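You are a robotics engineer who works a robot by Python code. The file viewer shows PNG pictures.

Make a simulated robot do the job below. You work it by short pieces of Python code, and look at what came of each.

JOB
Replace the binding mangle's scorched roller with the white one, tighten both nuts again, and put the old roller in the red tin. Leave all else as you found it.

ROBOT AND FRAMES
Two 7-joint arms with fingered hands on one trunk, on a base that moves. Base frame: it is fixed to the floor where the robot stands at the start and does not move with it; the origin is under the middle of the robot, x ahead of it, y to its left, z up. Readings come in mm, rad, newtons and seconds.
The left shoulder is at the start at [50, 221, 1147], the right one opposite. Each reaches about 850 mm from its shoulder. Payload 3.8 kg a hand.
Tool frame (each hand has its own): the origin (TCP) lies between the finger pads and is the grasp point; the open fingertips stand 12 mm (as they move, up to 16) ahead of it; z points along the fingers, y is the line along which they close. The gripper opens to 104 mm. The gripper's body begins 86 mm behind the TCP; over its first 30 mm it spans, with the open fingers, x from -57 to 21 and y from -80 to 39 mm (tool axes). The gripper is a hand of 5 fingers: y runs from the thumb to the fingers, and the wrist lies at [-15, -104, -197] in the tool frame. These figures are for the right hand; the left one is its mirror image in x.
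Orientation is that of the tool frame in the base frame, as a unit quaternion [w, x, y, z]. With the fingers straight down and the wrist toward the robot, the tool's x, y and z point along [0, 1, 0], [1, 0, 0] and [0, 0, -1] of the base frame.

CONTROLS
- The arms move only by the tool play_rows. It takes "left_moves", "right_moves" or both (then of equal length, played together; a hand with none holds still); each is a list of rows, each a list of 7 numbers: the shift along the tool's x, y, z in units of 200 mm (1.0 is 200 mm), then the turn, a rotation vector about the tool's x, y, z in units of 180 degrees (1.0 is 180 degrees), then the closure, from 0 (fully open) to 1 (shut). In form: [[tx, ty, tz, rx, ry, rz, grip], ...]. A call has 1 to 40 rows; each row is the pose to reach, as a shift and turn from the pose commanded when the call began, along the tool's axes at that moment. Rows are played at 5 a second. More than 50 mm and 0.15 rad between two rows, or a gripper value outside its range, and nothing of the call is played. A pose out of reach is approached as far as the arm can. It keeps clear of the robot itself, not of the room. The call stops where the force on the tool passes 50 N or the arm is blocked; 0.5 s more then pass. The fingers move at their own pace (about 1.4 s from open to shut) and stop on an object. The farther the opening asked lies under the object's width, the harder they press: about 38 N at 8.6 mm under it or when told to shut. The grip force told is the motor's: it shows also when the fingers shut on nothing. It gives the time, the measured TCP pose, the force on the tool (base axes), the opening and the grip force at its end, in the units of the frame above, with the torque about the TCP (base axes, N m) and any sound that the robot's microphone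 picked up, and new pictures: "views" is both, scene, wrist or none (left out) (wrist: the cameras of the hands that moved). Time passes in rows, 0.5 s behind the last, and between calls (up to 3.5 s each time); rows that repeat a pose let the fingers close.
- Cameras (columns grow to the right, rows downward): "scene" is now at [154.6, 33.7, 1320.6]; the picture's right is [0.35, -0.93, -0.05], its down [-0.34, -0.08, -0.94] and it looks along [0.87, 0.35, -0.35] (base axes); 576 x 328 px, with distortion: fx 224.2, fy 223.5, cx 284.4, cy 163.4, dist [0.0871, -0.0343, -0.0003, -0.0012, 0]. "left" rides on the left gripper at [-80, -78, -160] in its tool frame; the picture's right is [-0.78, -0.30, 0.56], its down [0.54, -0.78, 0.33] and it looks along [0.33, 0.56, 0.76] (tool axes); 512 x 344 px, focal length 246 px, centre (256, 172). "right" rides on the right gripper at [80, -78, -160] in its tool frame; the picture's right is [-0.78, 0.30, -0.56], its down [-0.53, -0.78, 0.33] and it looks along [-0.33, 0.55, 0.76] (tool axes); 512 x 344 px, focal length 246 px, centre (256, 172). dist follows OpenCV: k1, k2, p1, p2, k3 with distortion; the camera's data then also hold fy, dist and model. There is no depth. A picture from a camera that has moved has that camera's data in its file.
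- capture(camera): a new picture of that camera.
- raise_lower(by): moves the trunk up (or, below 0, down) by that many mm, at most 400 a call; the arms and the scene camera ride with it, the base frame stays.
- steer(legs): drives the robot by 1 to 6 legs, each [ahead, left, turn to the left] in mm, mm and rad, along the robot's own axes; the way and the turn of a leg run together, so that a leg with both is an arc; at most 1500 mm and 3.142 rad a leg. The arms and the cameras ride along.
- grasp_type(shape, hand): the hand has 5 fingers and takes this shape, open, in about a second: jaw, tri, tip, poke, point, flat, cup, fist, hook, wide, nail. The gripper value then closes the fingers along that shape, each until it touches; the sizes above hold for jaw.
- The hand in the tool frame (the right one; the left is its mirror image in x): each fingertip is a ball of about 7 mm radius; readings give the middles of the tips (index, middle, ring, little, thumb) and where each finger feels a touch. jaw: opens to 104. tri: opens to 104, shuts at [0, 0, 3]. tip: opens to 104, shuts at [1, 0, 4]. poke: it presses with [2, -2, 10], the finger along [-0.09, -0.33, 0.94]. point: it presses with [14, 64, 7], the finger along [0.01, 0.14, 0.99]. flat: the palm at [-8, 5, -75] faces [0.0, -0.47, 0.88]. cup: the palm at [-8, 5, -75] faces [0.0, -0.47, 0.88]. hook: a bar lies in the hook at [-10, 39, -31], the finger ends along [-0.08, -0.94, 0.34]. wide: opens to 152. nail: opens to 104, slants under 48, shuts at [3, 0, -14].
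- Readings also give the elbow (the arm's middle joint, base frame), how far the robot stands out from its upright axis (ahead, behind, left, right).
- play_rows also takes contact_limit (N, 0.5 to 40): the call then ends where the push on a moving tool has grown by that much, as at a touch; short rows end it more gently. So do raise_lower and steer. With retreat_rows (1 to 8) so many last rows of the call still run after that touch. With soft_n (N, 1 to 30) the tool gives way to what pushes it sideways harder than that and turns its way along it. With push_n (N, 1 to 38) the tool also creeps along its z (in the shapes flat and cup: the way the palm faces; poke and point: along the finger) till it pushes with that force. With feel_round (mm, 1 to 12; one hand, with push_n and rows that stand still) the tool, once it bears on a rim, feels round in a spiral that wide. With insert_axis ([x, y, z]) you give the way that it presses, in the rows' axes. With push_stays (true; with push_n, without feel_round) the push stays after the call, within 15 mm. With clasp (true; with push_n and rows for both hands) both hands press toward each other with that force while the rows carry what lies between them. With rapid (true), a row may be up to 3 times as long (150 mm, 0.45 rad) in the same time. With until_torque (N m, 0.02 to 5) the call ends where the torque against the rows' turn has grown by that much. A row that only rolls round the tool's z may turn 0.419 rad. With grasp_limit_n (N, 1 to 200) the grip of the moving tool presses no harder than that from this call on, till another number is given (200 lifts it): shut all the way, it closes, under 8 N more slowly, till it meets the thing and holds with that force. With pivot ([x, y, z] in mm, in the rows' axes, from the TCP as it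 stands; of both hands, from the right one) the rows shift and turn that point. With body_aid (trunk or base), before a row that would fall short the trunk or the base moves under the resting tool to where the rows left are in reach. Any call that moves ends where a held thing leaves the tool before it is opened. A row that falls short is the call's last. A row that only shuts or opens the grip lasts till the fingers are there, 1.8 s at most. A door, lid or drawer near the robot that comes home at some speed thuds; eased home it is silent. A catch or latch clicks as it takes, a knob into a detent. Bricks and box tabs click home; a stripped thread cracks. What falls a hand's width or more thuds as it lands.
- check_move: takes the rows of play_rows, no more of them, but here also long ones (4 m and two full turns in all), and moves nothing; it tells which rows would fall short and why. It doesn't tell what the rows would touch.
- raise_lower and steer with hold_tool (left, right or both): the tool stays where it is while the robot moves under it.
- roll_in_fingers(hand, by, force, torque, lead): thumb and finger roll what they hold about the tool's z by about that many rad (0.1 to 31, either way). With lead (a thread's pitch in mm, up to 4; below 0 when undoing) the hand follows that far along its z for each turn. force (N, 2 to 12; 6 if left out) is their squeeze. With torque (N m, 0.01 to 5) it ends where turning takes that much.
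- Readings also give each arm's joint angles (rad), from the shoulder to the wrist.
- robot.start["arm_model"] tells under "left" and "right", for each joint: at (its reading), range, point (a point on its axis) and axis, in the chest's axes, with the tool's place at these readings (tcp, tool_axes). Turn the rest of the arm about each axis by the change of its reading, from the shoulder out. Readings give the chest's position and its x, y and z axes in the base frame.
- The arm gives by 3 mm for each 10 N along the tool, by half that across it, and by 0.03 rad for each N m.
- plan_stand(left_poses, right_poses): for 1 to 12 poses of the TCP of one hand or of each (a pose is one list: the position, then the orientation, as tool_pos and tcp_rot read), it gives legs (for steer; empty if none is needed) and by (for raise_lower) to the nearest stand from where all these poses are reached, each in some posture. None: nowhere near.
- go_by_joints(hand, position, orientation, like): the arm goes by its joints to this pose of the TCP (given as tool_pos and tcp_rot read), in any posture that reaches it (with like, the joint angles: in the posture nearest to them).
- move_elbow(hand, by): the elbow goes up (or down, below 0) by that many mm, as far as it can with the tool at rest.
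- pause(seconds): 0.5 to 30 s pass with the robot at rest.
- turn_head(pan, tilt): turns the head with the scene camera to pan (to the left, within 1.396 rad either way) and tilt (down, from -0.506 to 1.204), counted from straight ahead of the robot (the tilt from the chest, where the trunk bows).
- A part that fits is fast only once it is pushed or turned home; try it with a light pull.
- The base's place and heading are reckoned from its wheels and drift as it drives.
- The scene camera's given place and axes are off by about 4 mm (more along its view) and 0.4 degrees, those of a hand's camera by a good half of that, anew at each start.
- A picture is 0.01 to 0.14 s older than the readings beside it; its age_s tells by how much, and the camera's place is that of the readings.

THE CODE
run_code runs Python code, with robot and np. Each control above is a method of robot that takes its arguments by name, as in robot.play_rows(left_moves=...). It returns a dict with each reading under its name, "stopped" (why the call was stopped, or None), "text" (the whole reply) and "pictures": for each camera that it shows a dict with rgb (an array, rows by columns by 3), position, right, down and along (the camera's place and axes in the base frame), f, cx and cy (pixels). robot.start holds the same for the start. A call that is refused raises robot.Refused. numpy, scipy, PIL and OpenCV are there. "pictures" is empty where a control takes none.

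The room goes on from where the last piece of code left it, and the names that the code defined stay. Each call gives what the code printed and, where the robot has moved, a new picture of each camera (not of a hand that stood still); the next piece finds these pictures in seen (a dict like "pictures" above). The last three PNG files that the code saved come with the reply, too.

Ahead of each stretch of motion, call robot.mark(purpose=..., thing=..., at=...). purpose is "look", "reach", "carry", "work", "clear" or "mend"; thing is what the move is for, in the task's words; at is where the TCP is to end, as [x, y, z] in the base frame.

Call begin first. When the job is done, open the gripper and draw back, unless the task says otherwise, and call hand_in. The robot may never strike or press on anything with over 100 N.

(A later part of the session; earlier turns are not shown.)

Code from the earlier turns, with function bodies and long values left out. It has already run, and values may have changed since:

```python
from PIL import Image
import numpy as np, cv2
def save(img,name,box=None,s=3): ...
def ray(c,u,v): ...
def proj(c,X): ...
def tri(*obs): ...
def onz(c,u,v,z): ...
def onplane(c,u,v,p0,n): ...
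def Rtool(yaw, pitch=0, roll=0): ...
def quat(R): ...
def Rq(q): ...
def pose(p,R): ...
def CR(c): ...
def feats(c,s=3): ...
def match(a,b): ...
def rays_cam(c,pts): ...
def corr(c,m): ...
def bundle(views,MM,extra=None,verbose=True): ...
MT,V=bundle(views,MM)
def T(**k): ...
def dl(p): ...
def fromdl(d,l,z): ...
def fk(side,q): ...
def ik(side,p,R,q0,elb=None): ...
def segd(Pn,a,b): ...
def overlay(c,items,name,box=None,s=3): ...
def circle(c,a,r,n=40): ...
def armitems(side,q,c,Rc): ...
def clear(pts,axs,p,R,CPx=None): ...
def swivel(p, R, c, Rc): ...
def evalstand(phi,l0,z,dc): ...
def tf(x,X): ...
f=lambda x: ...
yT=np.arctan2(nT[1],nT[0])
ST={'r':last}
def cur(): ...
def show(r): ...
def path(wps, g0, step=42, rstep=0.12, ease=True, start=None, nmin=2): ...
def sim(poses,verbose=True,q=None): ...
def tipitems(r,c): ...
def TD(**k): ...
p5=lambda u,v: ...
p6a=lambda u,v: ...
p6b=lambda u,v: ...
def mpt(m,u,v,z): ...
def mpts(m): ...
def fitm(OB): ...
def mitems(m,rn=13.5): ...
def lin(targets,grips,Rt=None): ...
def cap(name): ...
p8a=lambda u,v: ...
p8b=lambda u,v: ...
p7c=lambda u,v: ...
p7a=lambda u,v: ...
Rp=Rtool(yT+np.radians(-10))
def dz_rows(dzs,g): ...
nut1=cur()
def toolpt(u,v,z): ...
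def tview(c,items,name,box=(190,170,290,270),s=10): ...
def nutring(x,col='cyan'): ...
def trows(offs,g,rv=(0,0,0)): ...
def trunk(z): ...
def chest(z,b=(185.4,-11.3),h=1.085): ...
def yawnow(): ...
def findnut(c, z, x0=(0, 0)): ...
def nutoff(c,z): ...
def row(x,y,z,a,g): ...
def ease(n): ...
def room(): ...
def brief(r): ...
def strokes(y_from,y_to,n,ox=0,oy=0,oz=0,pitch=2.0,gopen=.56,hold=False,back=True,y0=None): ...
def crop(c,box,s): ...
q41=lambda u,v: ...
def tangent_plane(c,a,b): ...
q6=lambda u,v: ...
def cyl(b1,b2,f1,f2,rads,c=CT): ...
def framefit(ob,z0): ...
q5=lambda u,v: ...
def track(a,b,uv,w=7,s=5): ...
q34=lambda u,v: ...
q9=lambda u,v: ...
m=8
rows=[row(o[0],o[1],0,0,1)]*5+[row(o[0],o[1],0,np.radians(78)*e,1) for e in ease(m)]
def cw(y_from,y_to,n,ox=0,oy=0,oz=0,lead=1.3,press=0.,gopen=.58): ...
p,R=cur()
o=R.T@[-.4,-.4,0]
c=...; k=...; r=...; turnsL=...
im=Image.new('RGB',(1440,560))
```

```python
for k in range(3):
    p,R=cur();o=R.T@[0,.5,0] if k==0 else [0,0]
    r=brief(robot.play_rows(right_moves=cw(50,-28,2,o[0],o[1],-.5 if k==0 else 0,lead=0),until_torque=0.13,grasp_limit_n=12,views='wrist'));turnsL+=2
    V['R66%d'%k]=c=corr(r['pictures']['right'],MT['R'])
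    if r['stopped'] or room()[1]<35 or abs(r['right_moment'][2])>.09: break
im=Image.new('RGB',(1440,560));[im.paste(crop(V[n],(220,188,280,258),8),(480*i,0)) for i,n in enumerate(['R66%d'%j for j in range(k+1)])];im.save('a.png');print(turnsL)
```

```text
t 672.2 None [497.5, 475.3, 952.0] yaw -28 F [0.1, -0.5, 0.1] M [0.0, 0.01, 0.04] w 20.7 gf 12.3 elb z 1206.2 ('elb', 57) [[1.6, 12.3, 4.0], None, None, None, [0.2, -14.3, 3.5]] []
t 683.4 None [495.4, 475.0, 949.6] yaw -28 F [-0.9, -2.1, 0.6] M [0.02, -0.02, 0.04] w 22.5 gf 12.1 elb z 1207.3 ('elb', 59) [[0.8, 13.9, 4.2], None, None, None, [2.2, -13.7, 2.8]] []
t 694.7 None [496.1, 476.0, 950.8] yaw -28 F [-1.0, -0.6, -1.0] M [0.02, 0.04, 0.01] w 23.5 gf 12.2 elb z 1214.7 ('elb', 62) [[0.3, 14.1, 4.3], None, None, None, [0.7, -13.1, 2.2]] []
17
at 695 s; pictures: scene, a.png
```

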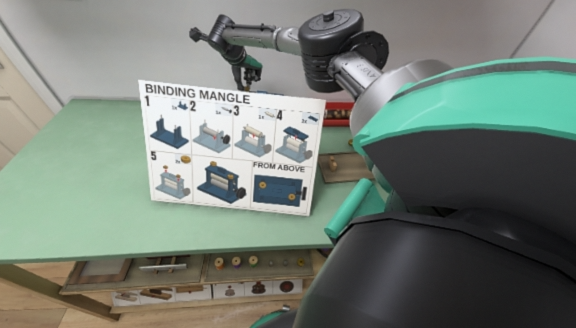

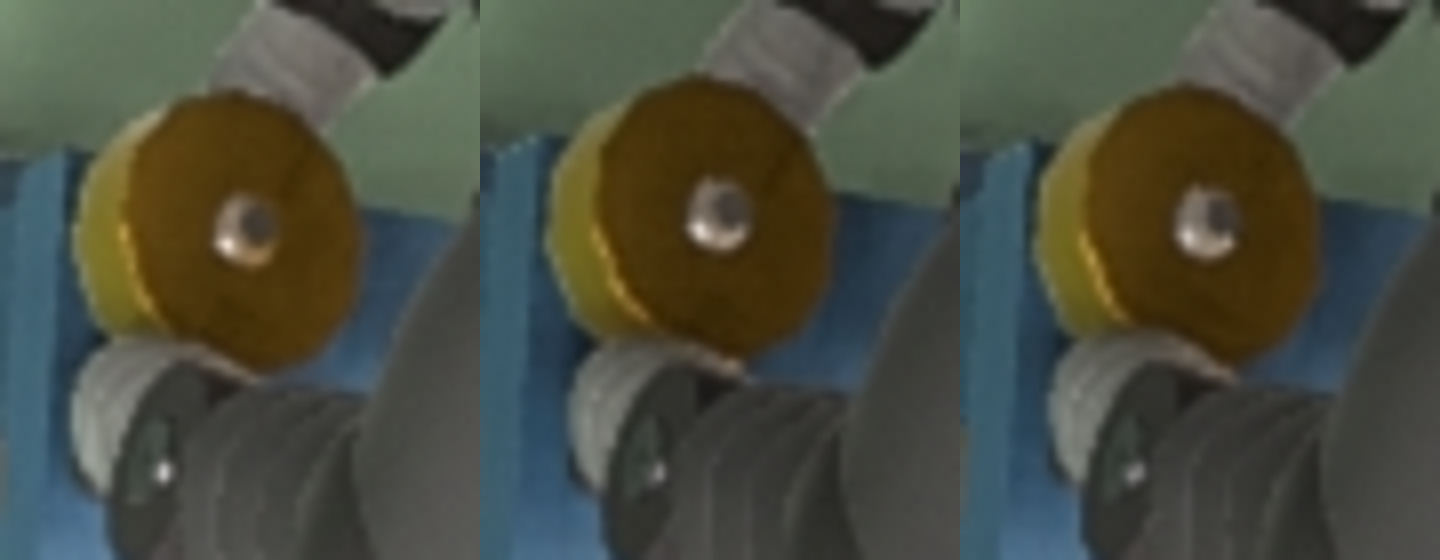

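```python
rows=cw(50,-28,1,0,0,0,lead=0);i=[k for k,x in enumerate(rows) if x[6]==1][0]
r=brief(robot.play_rows(right_moves=rows[:i+1],views='wrist'));V['R67']=corr(r['pictures']['right'],MT['R'])
r=brief(robot.play_rows(right_moves=[row(0,0,0,np.radians(78)*e,1) for e in ease(9)],until_torque=0.13,views='wrist'));V['R68']=corr(r['pictures']['right'],MT['R']);turnsL+=1
print(r['right_fingertips'])
im=Image.new('RGB',(1440,560));[im.paste(crop(V[n],(220,188,280,258),8),(480*i,0)) for i,n in enumerate(['R18','R67','R68'])];im.save('a.png');print(turnsL)
```

```text
t 699.0 None [496.7, 475.0, 950.1] yaw 50 F [0.3, -0.2, -0.1] M [0.0, 0.03, 0.04] w 26.9 gf 12.1 elb z 1198.9 ('elb', 53) [[0.5, 16.1, 3.3], None, None, None, [0.3, -13.1, 2.9]] []
t 701.2 None [496.4, 474.3, 951.2] yaw -28 F [-2.6, 0.5, 0.4] M [0.02, -0.01, 0.05] w 22.5 gf 12.2 elb z 1215.4 ('elb', 62) [[2.0, 14.0, 4.2], None, None, None, [-1.9, -13.1, 2.3]] []
[[-0.3, 18.5, 3.8], [-8.6, -2.3, -58.6], [-25.4, -4.8, -64.4], [-37.8, -6.3, -69.6], [-1.5, -18.2, 3.1]]
18
at 701 s; pictures: scene, a.png
```

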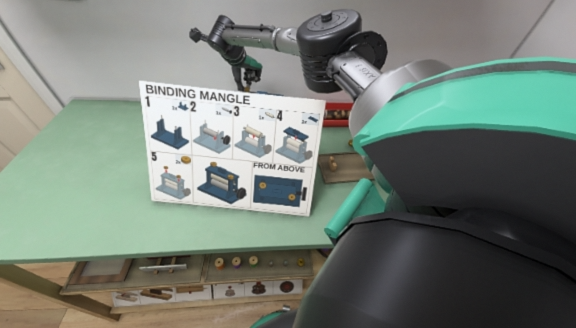

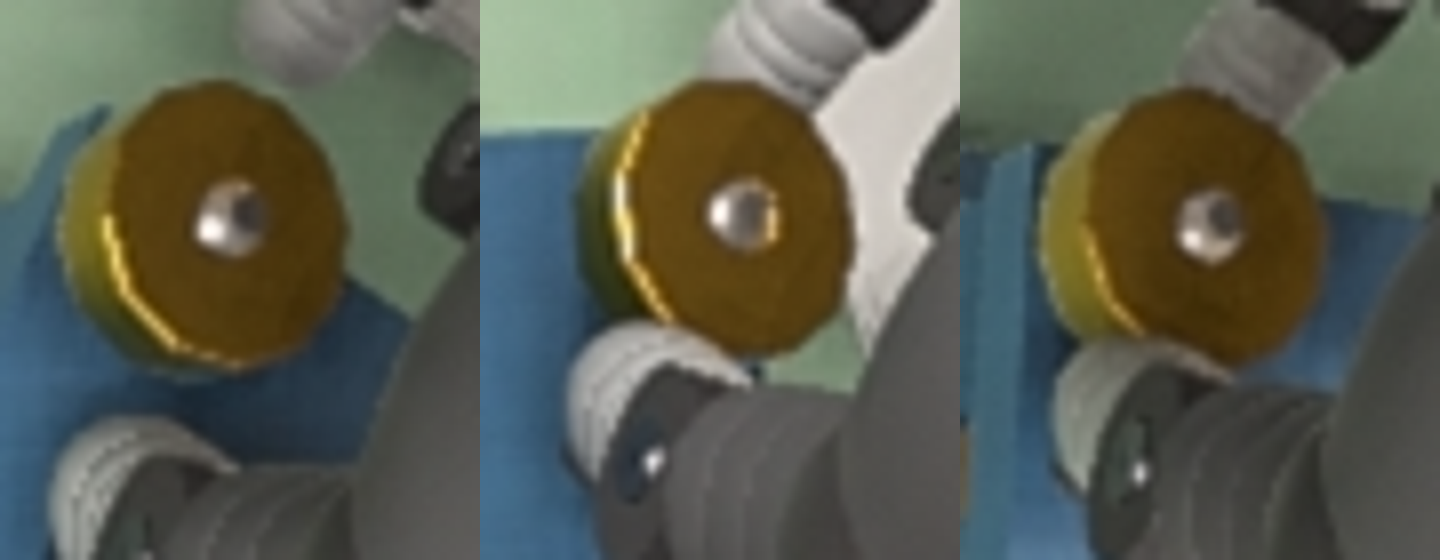

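```python
rows=cw(50,-28,1,0,0,0.3,lead=0);i=[k for k,x in enumerate(rows) if x[6]==1][0]
r=brief(robot.play_rows(right_moves=rows[:i+1]+[rows[i]],grasp_limit_n=25,views='wrist'));V['R69']=corr(r['pictures']['right'],MT['R'])
print(r['right_fingertips'])
r=brief(robot.play_rows(right_moves=[row(0,0,0,np.radians(78)*e,1) for e in ease(13)],until_torque=0.3,views='wrist'));V['R70']=corr(r['pictures']['right'],MT['R']);turnsL+=1
print(r['right_fingertips'])
im=Image.new('RGB',(1440,560));[im.paste(crop(V[n],(220,188,280,258),8),(480*i,0)) for i,n in enumerate(['R18','R69','R70'])];im.save('a.png');print(turnsL)
```

```text
t 705.9 None [496.9, 474.8, 949.9] yaw 50 F [-0.2, 2.0, 0.1] M [0.05, -0.06, 0.04] w 16.5 gf 24.8 elb z 1202.6 ('elb', 54) [[-0.1, 13.7, 3.8], None, None, None, [0.6, -12.1, 3.0]] []
[[-0.3, 17.3, 3.9], [-8.2, -4.2, -54.0], [-24.5, -6.7, -61.7], [-35.9, -7.7, -66.9], [0.5, -17.0, 2.6]]
t 708.8 None [495.2, 476.6, 950.9] yaw -28 F [3.0, 3.1, 0.7] M [0.06, -0.04, 0.05] w 15.7 gf 24.8 elb z 1215.5 ('elb', 64) [[0.2, 13.7, 4.2], None, None, None, [0.3, -12.2, 2.7]] []
[[-0.3, 17.3, 3.9], [-8.4, -2.7, -59.2], [-24.5, -3.7, -65.6], [-37.1, -5.5, -71.4], [0.5, -17.0, 2.6]]
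19
at 709 s; pictures: scene, right, a.png
```

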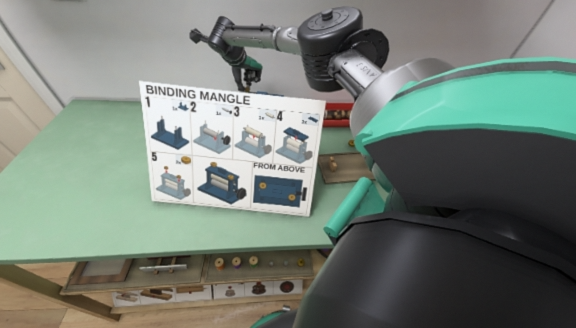

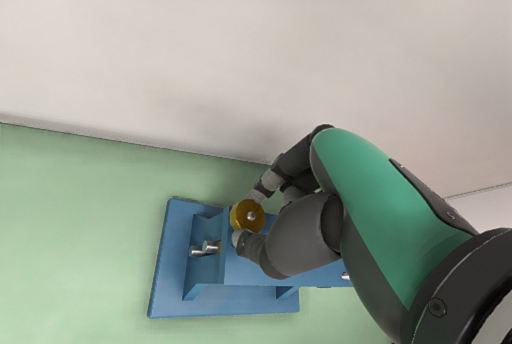

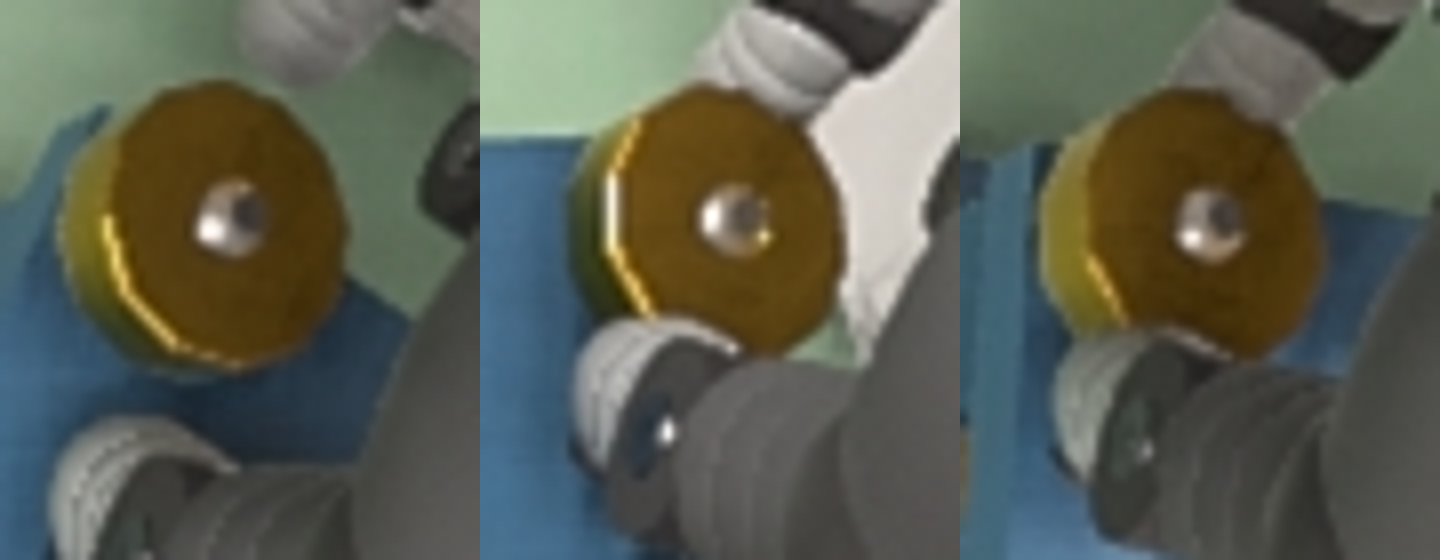

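```python
def firm(y_from,y_to,o=(0,0,0),tq=.3,lim=25,n=10):
    p,R=cur();o=R.T@np.array(o,float)
    rows=cw(y_from,y_to,1,o[0],o[1],o[2],lead=0);i=[k for k,x in enumerate(rows) if x[6]==1][0]
    r=robot.play_rows(right_moves=rows[:i+1],grasp_limit_n=lim);ST['r']=r
    if r['stopped'] or r['right_gripper_width']<10: return brief(r)
    return brief(robot.play_rows(right_moves=[row(0,0,0,np.radians(y_from-y_to)*e,1) for e in ease(n)],until_torque=tq,views='wrist'))
ims=[]
for k in range(4):
    r=firm(50,-28,(.2,.4,0) if k==0 else (0,0,0));turnsL+=1
    if 'right' in r['pictures']: V['R71%d'%k]=c=corr(r['pictures']['right'],MT['R']);ims.append(c)
    if r['stopped'] or room()[1]<35 or abs(r['right_moment'][2])>.11 or r['right_gripper_width']<10: break
im=Image.new('RGB',(1440,420));[im.paste(crop(c_,(220,188,280,258),6),(360*i,0)) for i,c_ in enumerate(ims)];im.save('a.png');print(turnsL,r['text'][-300:])
```

```text
t 716.5 None [497.3, 476.7, 949.4] yaw -28 F [-3.9, 0.5, 0.9] M [0.0, -0.02, 0.1] w 19.8 gf 25.1 elb z 1217.0 ('elb', 65) [[1.2, 13.6, 4.1], None, None, None, [-0.1, -11.8, 3.1]] []
t 723.4 stopped in row 9 (right hand): the torque grew by the amount asked; the commanded pose is now the measured one [496.9, 474.0, 950.1] yaw -15 F [1.2, 0.7, 1.0] M [0.04, 0.0, 0.31] w 18.0 gf 25.0 elb z 1222.8 ('elb', 67) [[-0.7, 12.5, 2.8], None, None, None, [-1.5, -13.1, 3.4]] []
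21 52.0, 391.0, 583.0, 603.0]
chest position: [181.0, -21.5, 1232.4]
chest axes: [[0.4652, 0.8829, -0.0633], [-0.8847, 0.4661, 0.0003], [0.0298, 0.0558, 0.998]]
head pan, tilt: [-0.899, 0.799]
stopped in row 9 (right hand): the torque grew by the amount asked; the commanded pose is now the measured one
at 723 s; pictures: scene, right, a.png
```

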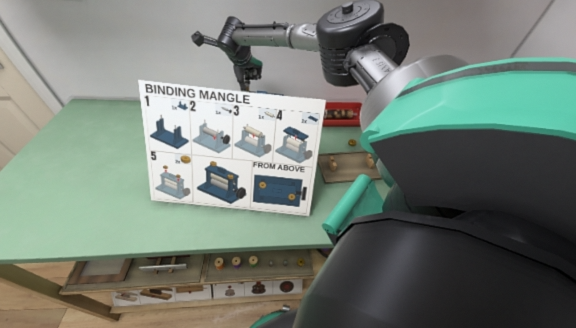

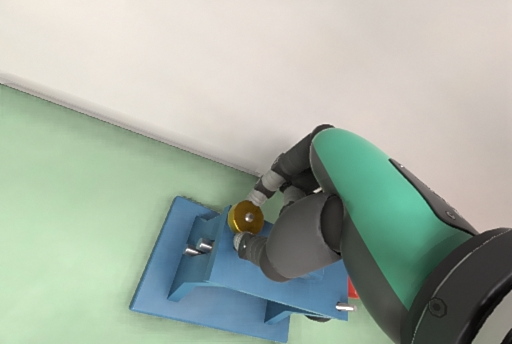

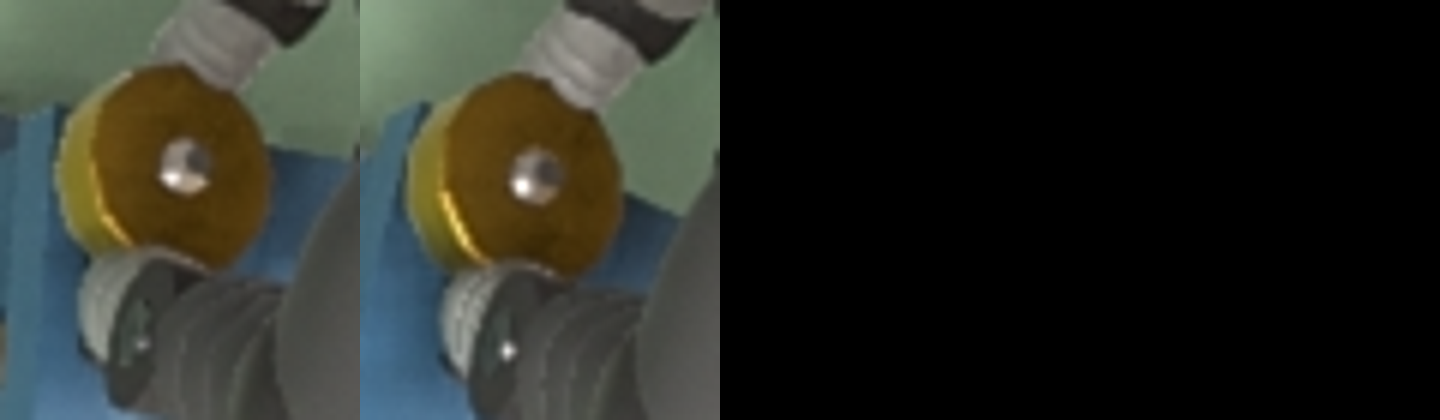

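```python
r=show(robot.play_rows(right_moves=[row(0,0,0,np.radians(a),1) for a in (1.7,3.4,5,5,5,5)],until_torque=0.14,views='wrist'))
V['R72']=c=corr(r['pictures']['right'],MT['R'])
im=Image.new('RGB',(1440,560));[im.paste(crop(V[n],(220,188,280,258),8),(480*i,0)) for i,n in enumerate(['R18','R711','R72'])];im.save('a.png')
```

```text
t 725.2 stopped None | tcp [961.1, 276.2, 950.7] dl [497.9, 475.8, 950.7] rot(d,l,z) deg [0.3, -0.4, -20.2]
   F [-0.8, -1.6, -1.0] M [0.02, 0.03, 0.4] w 18.3 gf 24.9 q [1.648, 0.848, -1.927, 0.852, 1.147, -1.119, 1.396] elbow [150.7, 285.3, 1220.5]
    right_mean force: [0.36, -0.99, -0.18]
    right_fingertips: [[-0.3, 16.0, 4.2], [-8.3, -0.9, -58.8], [-24.8, -4.1, -65.1], [-36.8, -6.0, -71.2], [-1.1, -18.7, 2.9]]
    right_touch: [[-0.6, 11.7, 3.9], -, -, -, [0.2, -14.2, 3.6]]
    right joints allow a turn about the tool's z of: [0.349, -1.396]
at 725 s; pictures: scene, right, a.png
```

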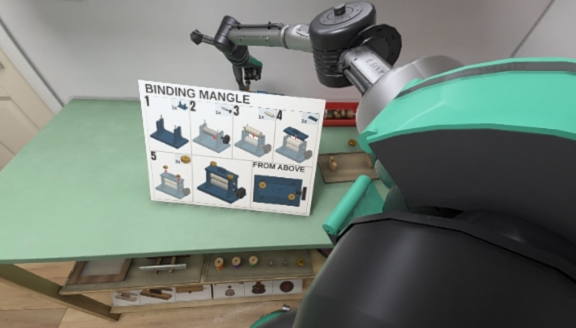

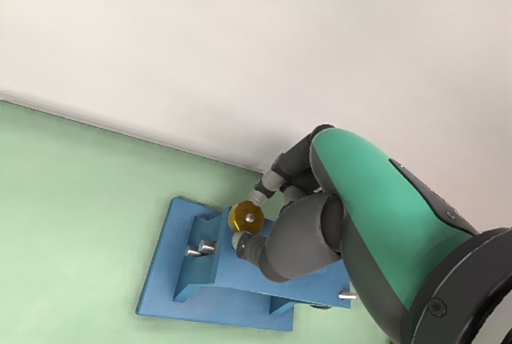

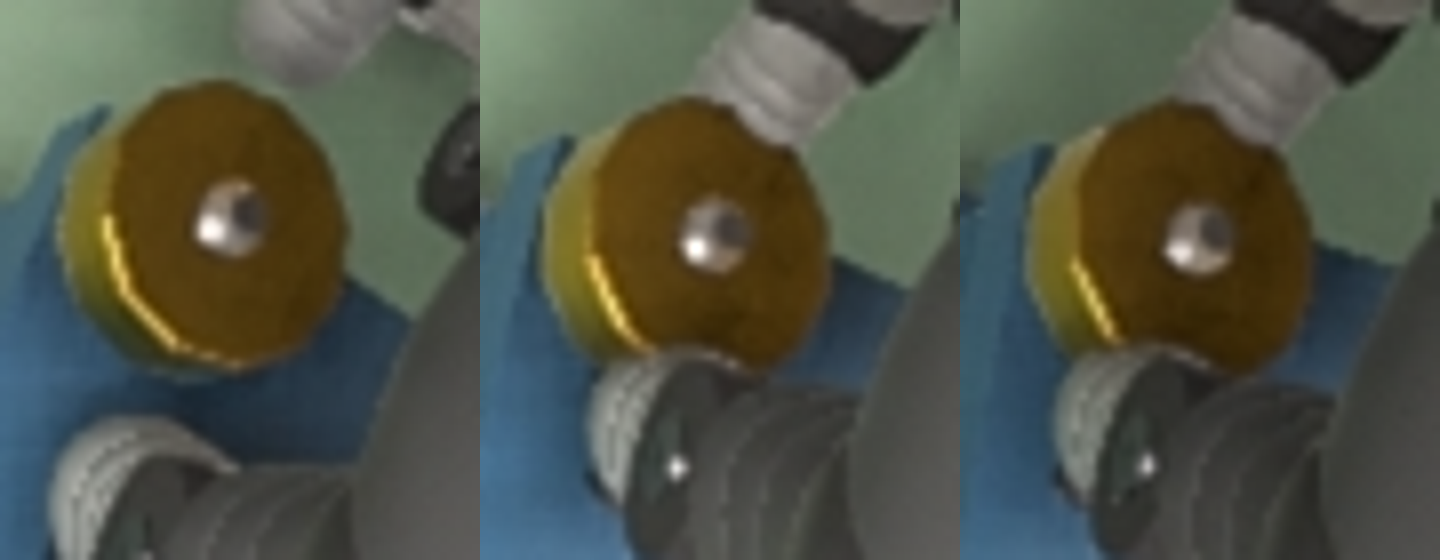

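```python
robot.mark(purpose="clear",thing="far nut",at=(cur()[0]+[0,0,30]).tolist())
r=show(robot.play_rows(right_moves=trows([(0,0,0),(0,0,-4),(0,0,-16),(0,0,-28)],.58),views='wrist'))
V['R73']=c=corr(r['pictures']['right'],MT['R']);tview(c,[],'b.png',(150,160,310,300),7)
robot.mark(purpose="reach",thing="nut for the near stud",at=nut1[0].tolist())
rows,poses=path([(fromdl(478,420,1000),Rtool(yT+np.radians(-16)),.58),(fromdl(425,275,998),Rp,.58),(fromdl(368,120,925),Rp,.58),(fromdl(357,103.5,858),Rp,.58)],.58,step=42)
print(robot.check_move(right_moves=rows)['text'][:30])
r=show(robot.play_rows(right_moves=rows,views='wrist'));print(room())
V['R74']=c=corr(r['pictures']['right'],MT['R'])
x=findnut(c,23.5);print(x)
tview(c,nutring(x),'a.png')
```

```text
t 727.5 stopped None | tcp [961.1, 275.6, 979.7] dl [497.7, 475.2, 979.7] rot(d,l,z) deg [0.2, -0.4, -20.7]
   F [1.1, 0.4, -0.1] M [0.0, -0.02, 0.0] w 43.5 gf 0.1 q [1.696, 0.862, -1.906, 0.878, 1.138, -1.18, 1.382] elbow [154.2, 285.6, 1233.0]
    right_fingertips: [[0.0, 28.9, 3.2], [-9.0, -4.1, -48.0], [-25.1, -7.2, -56.0], [-36.3, -7.9, -62.2], [0.5, -30.7, 3.5]]
    right joints allow a turn about the tool's z of: [0.349, -1.396]
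every row is in reach
right fi
t 730.7 stopped None | tcp [914.3, -119.4, 857.9] dl [354.0, 104.4, 857.9] rot(d,l,z) deg [0.1, 0.4, -10.4]
   F [-1.0, 0.1, -0.5] M [-0.03, 0.01, 0.02] w 43.5 gf 0.1 q [1.88, 2.128, -2.175, 1.691, 0.824, -0.747, 0.981] elbow [-30.5, -7.4, 1181.2]
    right_fingertips: [[0.0, 28.9, 3.2], [-9.0, -4.1, -48.0], [-25.1, -7.2, -56.0], [-36.3, -7.9, -62.2], [0.5, -30.7, 3.5]]
    right joints allow a turn about the tool's z of: [2.443, -0.349]
('cam', 67)
[-2.   1.  23.5]
at 731 s; pictures: scene, right, b.png, a.png
```

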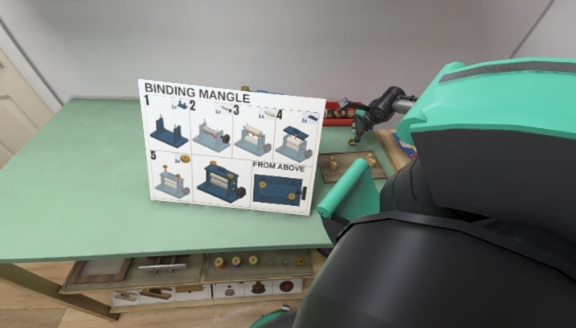

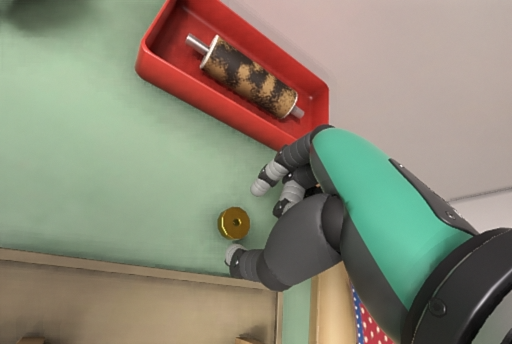

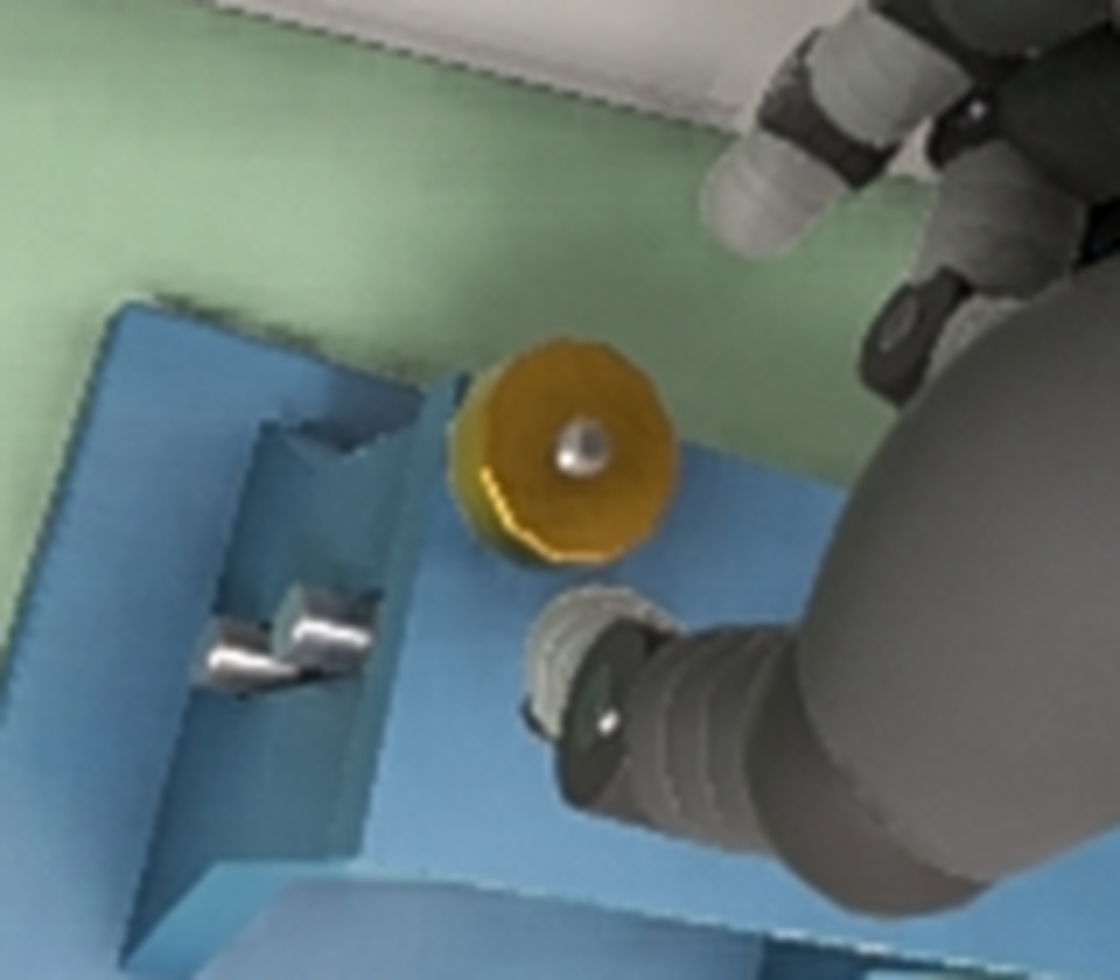

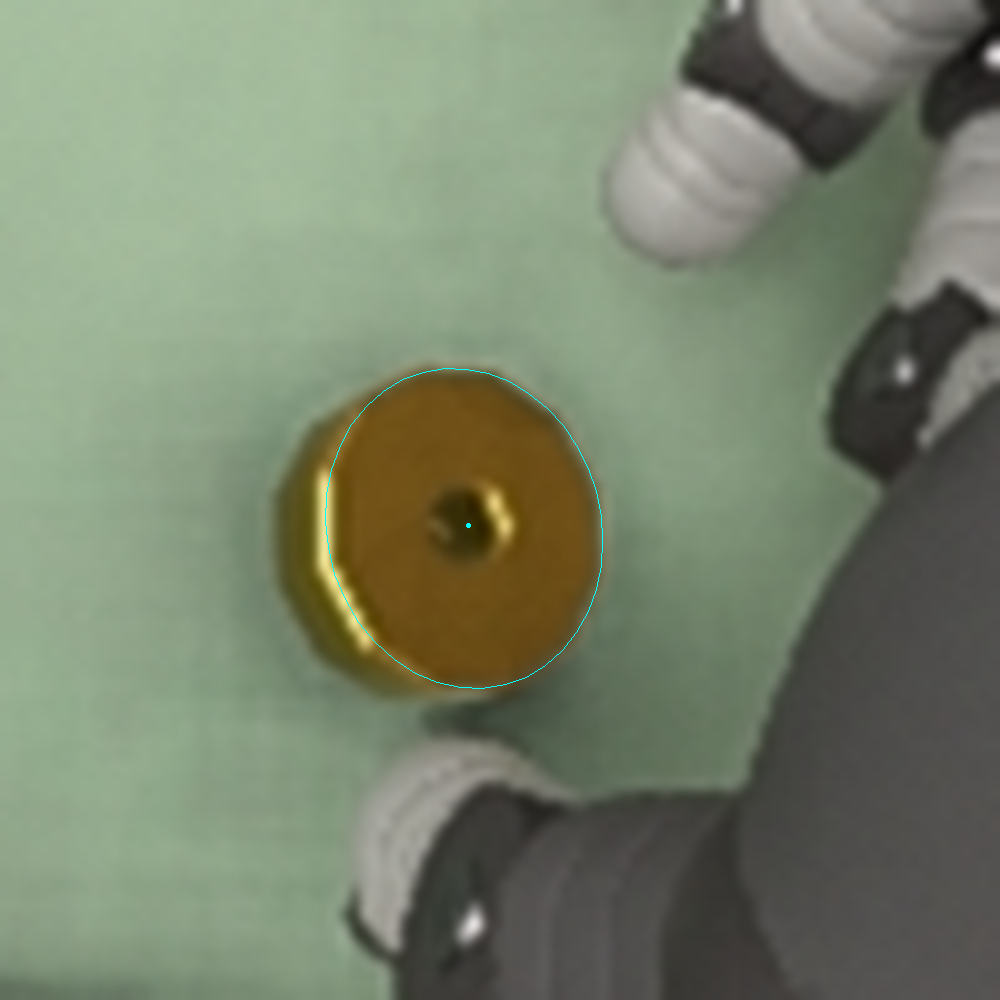

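```python
x=toolpt(190+46.5,170+52.4,23.3);print(x);ox,oy=x[0]+.2,x[1]+.6
r=show(robot.play_rows(right_moves=trows([(ox,oy,z) for z in (5,10,15,19,21.5,23,24,25,26,27,28,29)],[.6]+[.63]*11),contact_limit=3))
r=show(robot.play_rows(right_moves=trows([(0,0,-.5)]*3,1),grasp_limit_n=8,views='wrist'))
assert 14<r['right_gripper_width']<30
V['R75']=c=corr(r['pictures']['right'],MT['R']);tview(c,nutring([-.2,-.6,-1]),'a.png')
p,R=cur();R65=Rtool(yT+np.radians(62))
rows,poses=path([(p+[0,0,25],R,1),(fromdl(370,120,925),Rp,1),(fromdl(418,255,998),Rtool(yT+np.radians(10)),1),(fromdl(438,345,1000),Rtool(yT+np.radians(48)),1),(fromdl(440.3,363.3,986),R65,1)],1,step=38)
q=sim(poses[-10:],q=sim(poses[:-10],False));print(robot.check_move(right_moves=rows)['text'][:30])
sim([(fromdl(440.3,363.3,951),Rtool(yT+np.radians(a))) for a in (62,45,30,15,0,-15,-30,-38)],q=q)
```

```text
[-1.5  0.8 23.3]
t 733.6 stopped stopped in row 12 (right hand): the force on the tool changed by as much as was asked; the commanded pose now lies on the row's line, as far along as the tool got | tcp [917.7, -119.9, 831.9] dl [357.1, 103.0, 831.9] rot(d,l,z) deg [-0.0, 0.3, -10.3]
   F [0.2, -0.2, 1.5] M [0.04, -0.02, 0.01] w 38.5 gf 0.1 q [1.936, 2.1, -2.283, 1.634, 0.777, -0.693, 1.026] elbow [-26.8, -0.6, 1173.8]
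    right_fingertips: [[-0.1, 26.8, 4.0], [-9.0, -4.1, -48.0], [-25.4, -7.0, -54.3], [-36.3, -7.9, -62.2], [0.3, -27.0, 3.1]]
    right_touch: [[3.8, 28.0, 12.2], -, -, -, -]
    right joints allow a turn about the tool's z of: [2.443, -0.349]
    stopped in row 12 (right hand): the force on the tool changed by as much as was asked; the commanded pose now lies on the row's line, as far along as the tool got
t 735.1 stopped None | tcp [917.9, -120.0, 831.9] dl [357.3, 102.9, 831.9] rot(d,l,z) deg [-0.0, 0.3, -10.3]
   F [0.1, 0.1, -0.1] M [-0.03, -0.02, -0.01] w 23.6 gf 8.2 q [1.936, 2.1, -2.281, 1.634, 0.778, -0.693, 1.026] elbow [-26.8, -0.6, 1173.8]
    right_mean force: [0.38, -0.3, 1.0]
    right_fingertips: [[0.4, 19.1, 4.3], [-7.8, -3.9, -51.1], [-24.7, -7.4, -58.9], [-35.6, -7.8, -65.1], [1.0, -17.2, 3.3]]
    right_touch: [[0.9, 15.1, 3.7], -, -, -, [0.3, -11.0, 2.4]]
    right joints allow a turn about the tool's z of: [2.443, -0.349]
[418.0, 256.0, 998.0] err 0 [1.91, 1.82, -1.88, 1.66, 1.14, -0.99, 0.62] elbow [46.0, 38.0, 1207.0] cam 94
[423.0, 276.0, 999.0] err 0 [1.91, 1.78, -1.89, 1.63, 1.21, -0.95, 0.51] elbow [56.0, 46.0, 1210.0] cam 92
[428.0, 294.0, 999.0] err 0 [1.92, 1.74, -1.9, 1.58, 1.3, -0.91, 0.38] elbow [65.0, 55.0, 1214.0] cam 91
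[431.0, 309.0, 1000.0] err 0 [1.92, 1.69, -1.91, 1.53, 1.4, -0.88, 0.22] elbow [74.0, 63.0, 1217.0] cam 90
[434.0, 323.0, 1000.0] err 0 [1.92, 1.65, -1.93, 1.47, 1.53, -0.86, 0.05] elbow [82.0, 73.0, 1220.0] cam 90
[436.0, 336.0, 1000.0] err 0 [1.92, 1.6, -1.94, 1.41, 1.66, -0.85, -0.14] elbow [90.0, 82.0, 1223.0] cam 91
[438.0, 347.0, 1000.0] err 0 [1.92, 1.56, -1.95, 1.34, 1.79, -0.86, -0.32] elbow [98.0, 93.0, 1227.0] cam 92
[440.0, 356.0, 995.0] err 0 [1.9, 1.51, -1.97, 1.27, 1.92, -0.86, -0.51] elbow [106.0, 104.0, 1229.0] cam 92
[440.0, 361.0, 989.0] err 0 [1.88, 1.47, -1.97, 1.21, 2.02, -0.87, -0.64] elbow [111.0, 113.0, 1231.0] cam 91
[440.0, 363.0, 986.0] err 0 [1.86, 1.45, -1.98, 1.19, 2.06, -0.88, -0.7] elbow [114.0, 117.0, 1231.0] cam 91
every row is in reach
right fi
[440.0, 363.0, 951.0] err 0 [1.79, 1.43, -2.01, 1.16, 2.15, -0.79, -0.77] elbow [117.0, 124.0, 1226.0] cam 78
[440.0, 363.0, 951.0] err 0 [1.86, 1.49, -2.06, 1.33, 1.77, -0.69, -0.19] elbow [107.0, 107.0, 1226.0] cam 69
[440.0, 363.0, 951.0] err 0 [1.89, 1.51, -2.07, 1.44, 1.41, -0.71, 0.34] elbow [104.0, 102.0, 1225.0] cam 69
[440.0, 363.0, 951.0] err 0 [1.9, 1.5, -2.08, 1.5, 1.15, -0.82, 0.8] elbow [107.0, 106.0, 1227.0] fore 70
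[440.0, 363.0, 951.0] err 0 [1.89, 1.45, -2.08, 1.52, 1.01, -0.97, 1.16] elbow [114.0, 119.0, 1230.0] hous 59
[440.0, 363.0, 951.0] err 0 [1.88, 1.37, -2.09, 1.49, 0.97, -1.13, 1.44] elbow [125.0, 138.0, 1234.0] hous 55
[440.0, 363.0, 951.0] err 0 [1.86, 1.27, -2.09, 1.42, 1.01, -1.28, 1.67] elbow [135.0, 163.0, 1238.0] hous 57
[440.0, 363.0, 951.0] err 0 [1.84, 1.22, -2.08, 1.37, 1.05, -1.36, 1.78] elbow [140.0, 178.0, 1240.0] hous 62
at 735 s; pictures: scene, right, a.png
```

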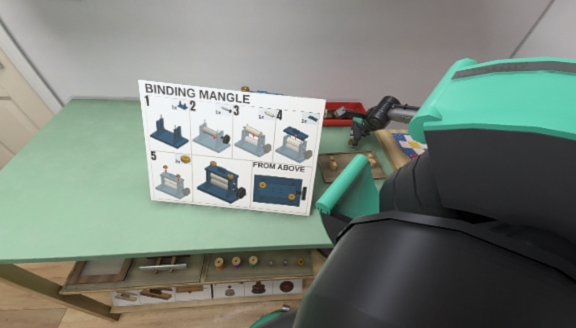

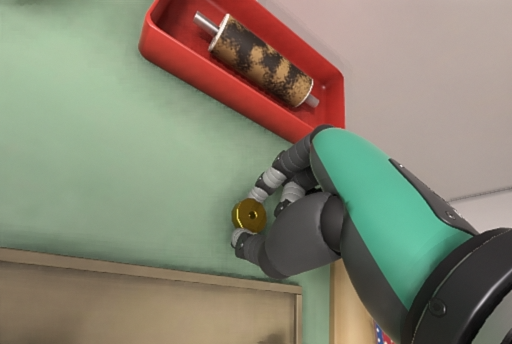

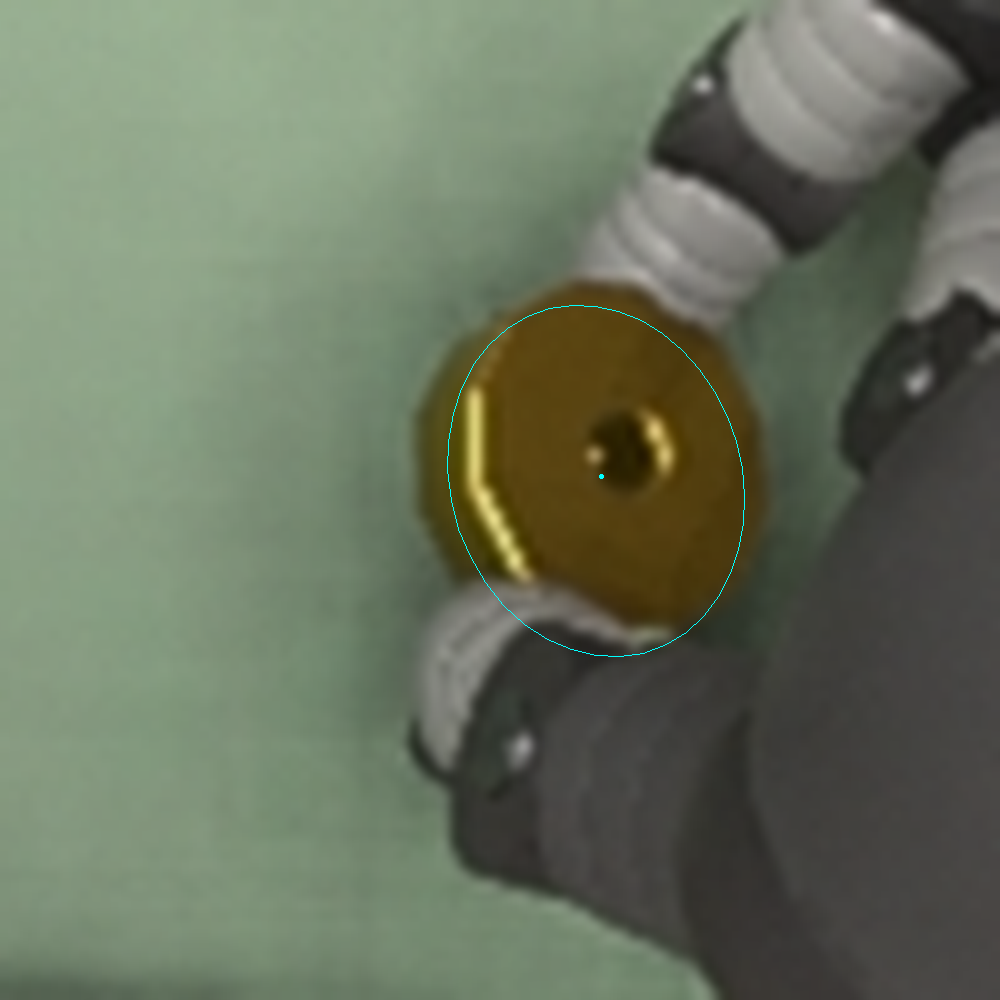

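```python
robot.mark(purpose="carry",thing="nut, onto the near stud",at=fromdl(440.3,363.3,956).tolist())
r=show(robot.play_rows(right_moves=rows,views='wrist'));print(room())
V['R76']=c=corr(r['pictures']['right'],MT['R'])
tview(c,nutring([-.2,-.6,-1]),'a.png',(200,190,280,250),15)
```

```text
t 739.0 stopped None | tcp [930.1, 153.0, 986.1] dl [437.1, 364.2, 986.1] rot(d,l,z) deg [-0.1, -0.1, 62.2]
   F [0.5, 0.4, -1.2] M [0.02, 0.0, -0.03] w 23.5 gf 8.0 q [1.787, 1.454, -1.895, 1.189, 2.056, -0.88, -0.703] elbow [112.4, 114.1, 1229.8]
    right_fingertips: [[0.4, 19.1, 4.3], [-8.0, -1.4, -59.2], [-24.6, -5.5, -65.2], [-37.9, -5.3, -71.6], [1.0, -17.2, 3.3]]
    right_touch: [[-0.1, 14.4, 5.4], -, -, -, [0.2, -12.2, 3.4]]
    right joints allow a turn about the tool's z of: [2.793, -0.698]
('cam', 88)
at 739 s; pictures: scene, right, a.png
```

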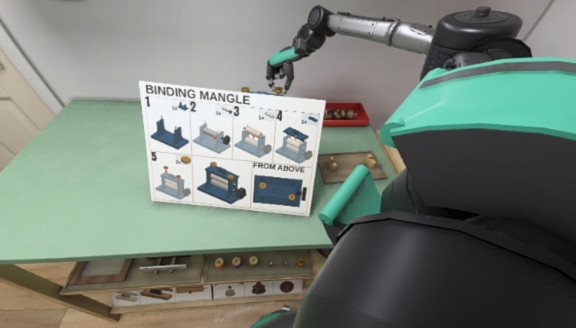

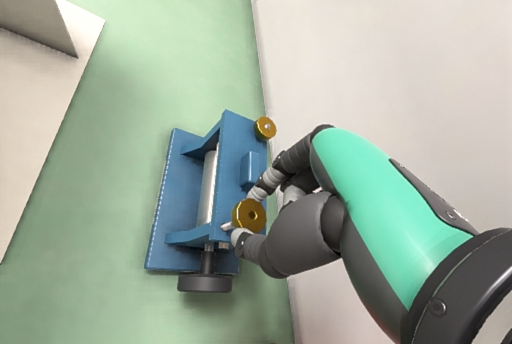

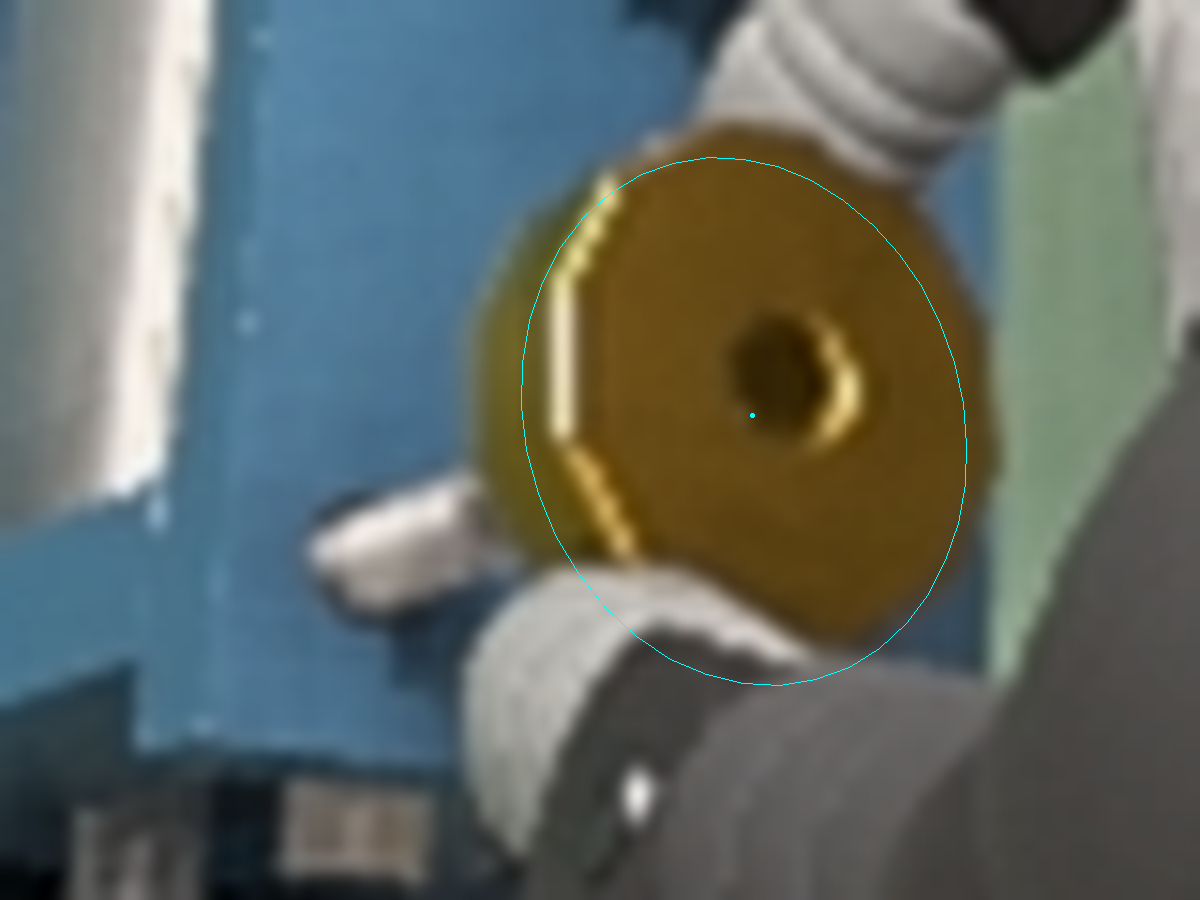

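```python
a=toolpt(224.1,227.5,47.8); b=toolpt(252.3,215.3,-1.5)
print(a,b,np.array(a)-np.array(b))
print(cur(), yawnow(), room())
```

```text
[-2.4  0.8 47.8] [-1.   1.8 -1.5] [-1.4 -1.  49.3]
(array([930.1, 153. , 986.1]), array([[-9.73072698e-01,  2.30489862e-01,  1.98698157e-03],
       [ 2.30489862e-01,  9.73074699e-01, -2.32114665e-04],
       [-1.98698157e-03,  2.32114665e-04, -9.99997999e-01]])) 62.24825550033906 ('cam', 88)
at 739 s; pictures: none, as the robot has not moved
```

```python
robot.mark(purpose="carry", thing="nut, onto the near stud", at=[float(x) for x in fromdl(438.5,364,954)])
ox,oy=-1.4,-1.0
r=brief(robot.play_rows(right_moves=trows([(ox,oy,z) for z in (4,9,14,18,20.5,22,23,24,25,26,27.5,29,30.5,32,33,34,35,36)],1),contact_limit=3,views='wrist'))
V['R77']=r['pictures']['right']
crop(V['R77'],(180,170,300,270),8)
```

```text
t 743.2 stopped in row 18 (right hand): the force on the tool changed by as much as was asked; the commanded pose now lies on the row's line, as far along as the tool got [441.0, 361.6, 953.6] yaw 62 F [0.2, 1.0, 0.4] M [0.0, -0.01, 0.0] w 23.5 gf 7.8 elb z 1227.1 ('cam', 80) [[0.4, 14.7, 3.6], None, None, None, [-0.9, -10.5, 3.0]] []
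at 743 s; pictures: scene, right
```

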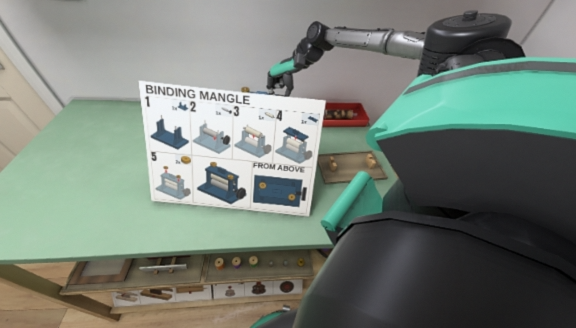

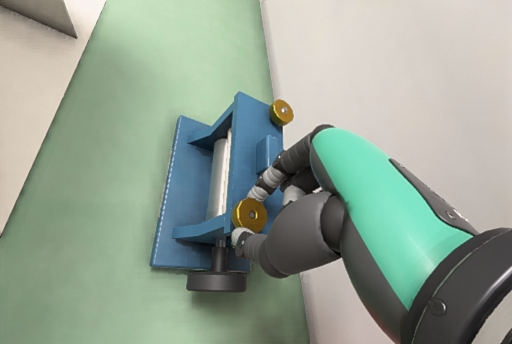

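```python
from PIL import Image
im=Image.fromarray(V['R77']['rgb']).crop((200,170,300,260)).resize((1000,900),Image.BICUBIC);im.save('c77.png')
```

```text
at 743 s; pictures: c77.png
```

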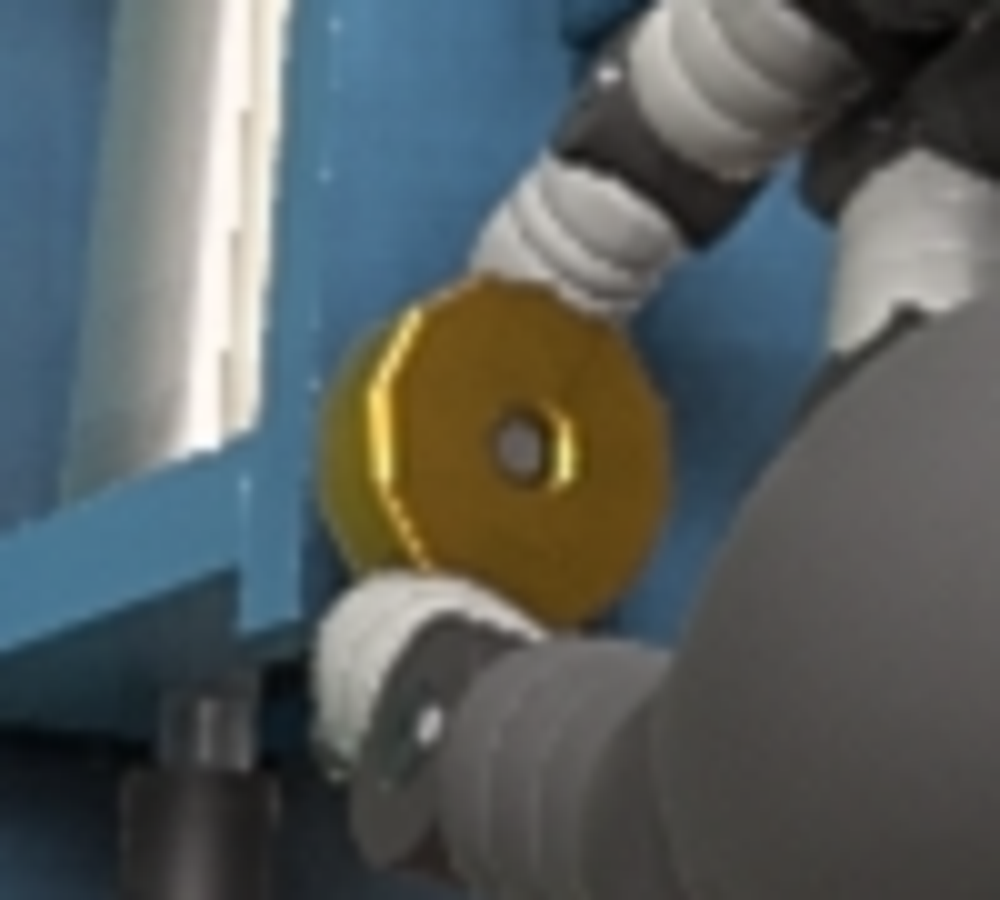

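```python
robot.mark(purpose="work", thing="nut on the near stud, screw down", at=[float(x) for x in fromdl(440,363,950.5)])
y0=yawnow()
rows=[row(0,0,0,0,1)]*4+[row(0,0,0,np.radians(y0+35)*e,1) for e in ease(12)]
r=brief(robot.play_rows(right_moves=rows,push_n=3,views='wrist'))
V['R78']=r['pictures']['right']
crop(V['R78'],(200,170,300,260),9).save('c78.png')
```

```text
t 746.8 None [439.9, 363.7, 952.2] yaw -35 F [0.0, 3.5, 3.1] M [0.01, 0.01, 0.03] w 24.2 gf 8.1 elb z 1226.8 ('hous', 61) [[-0.6, 13.2, 2.7], None, None, None, [1.3, -12.4, 3.9]] []
at 747 s; pictures: scene, right, c78.png
```

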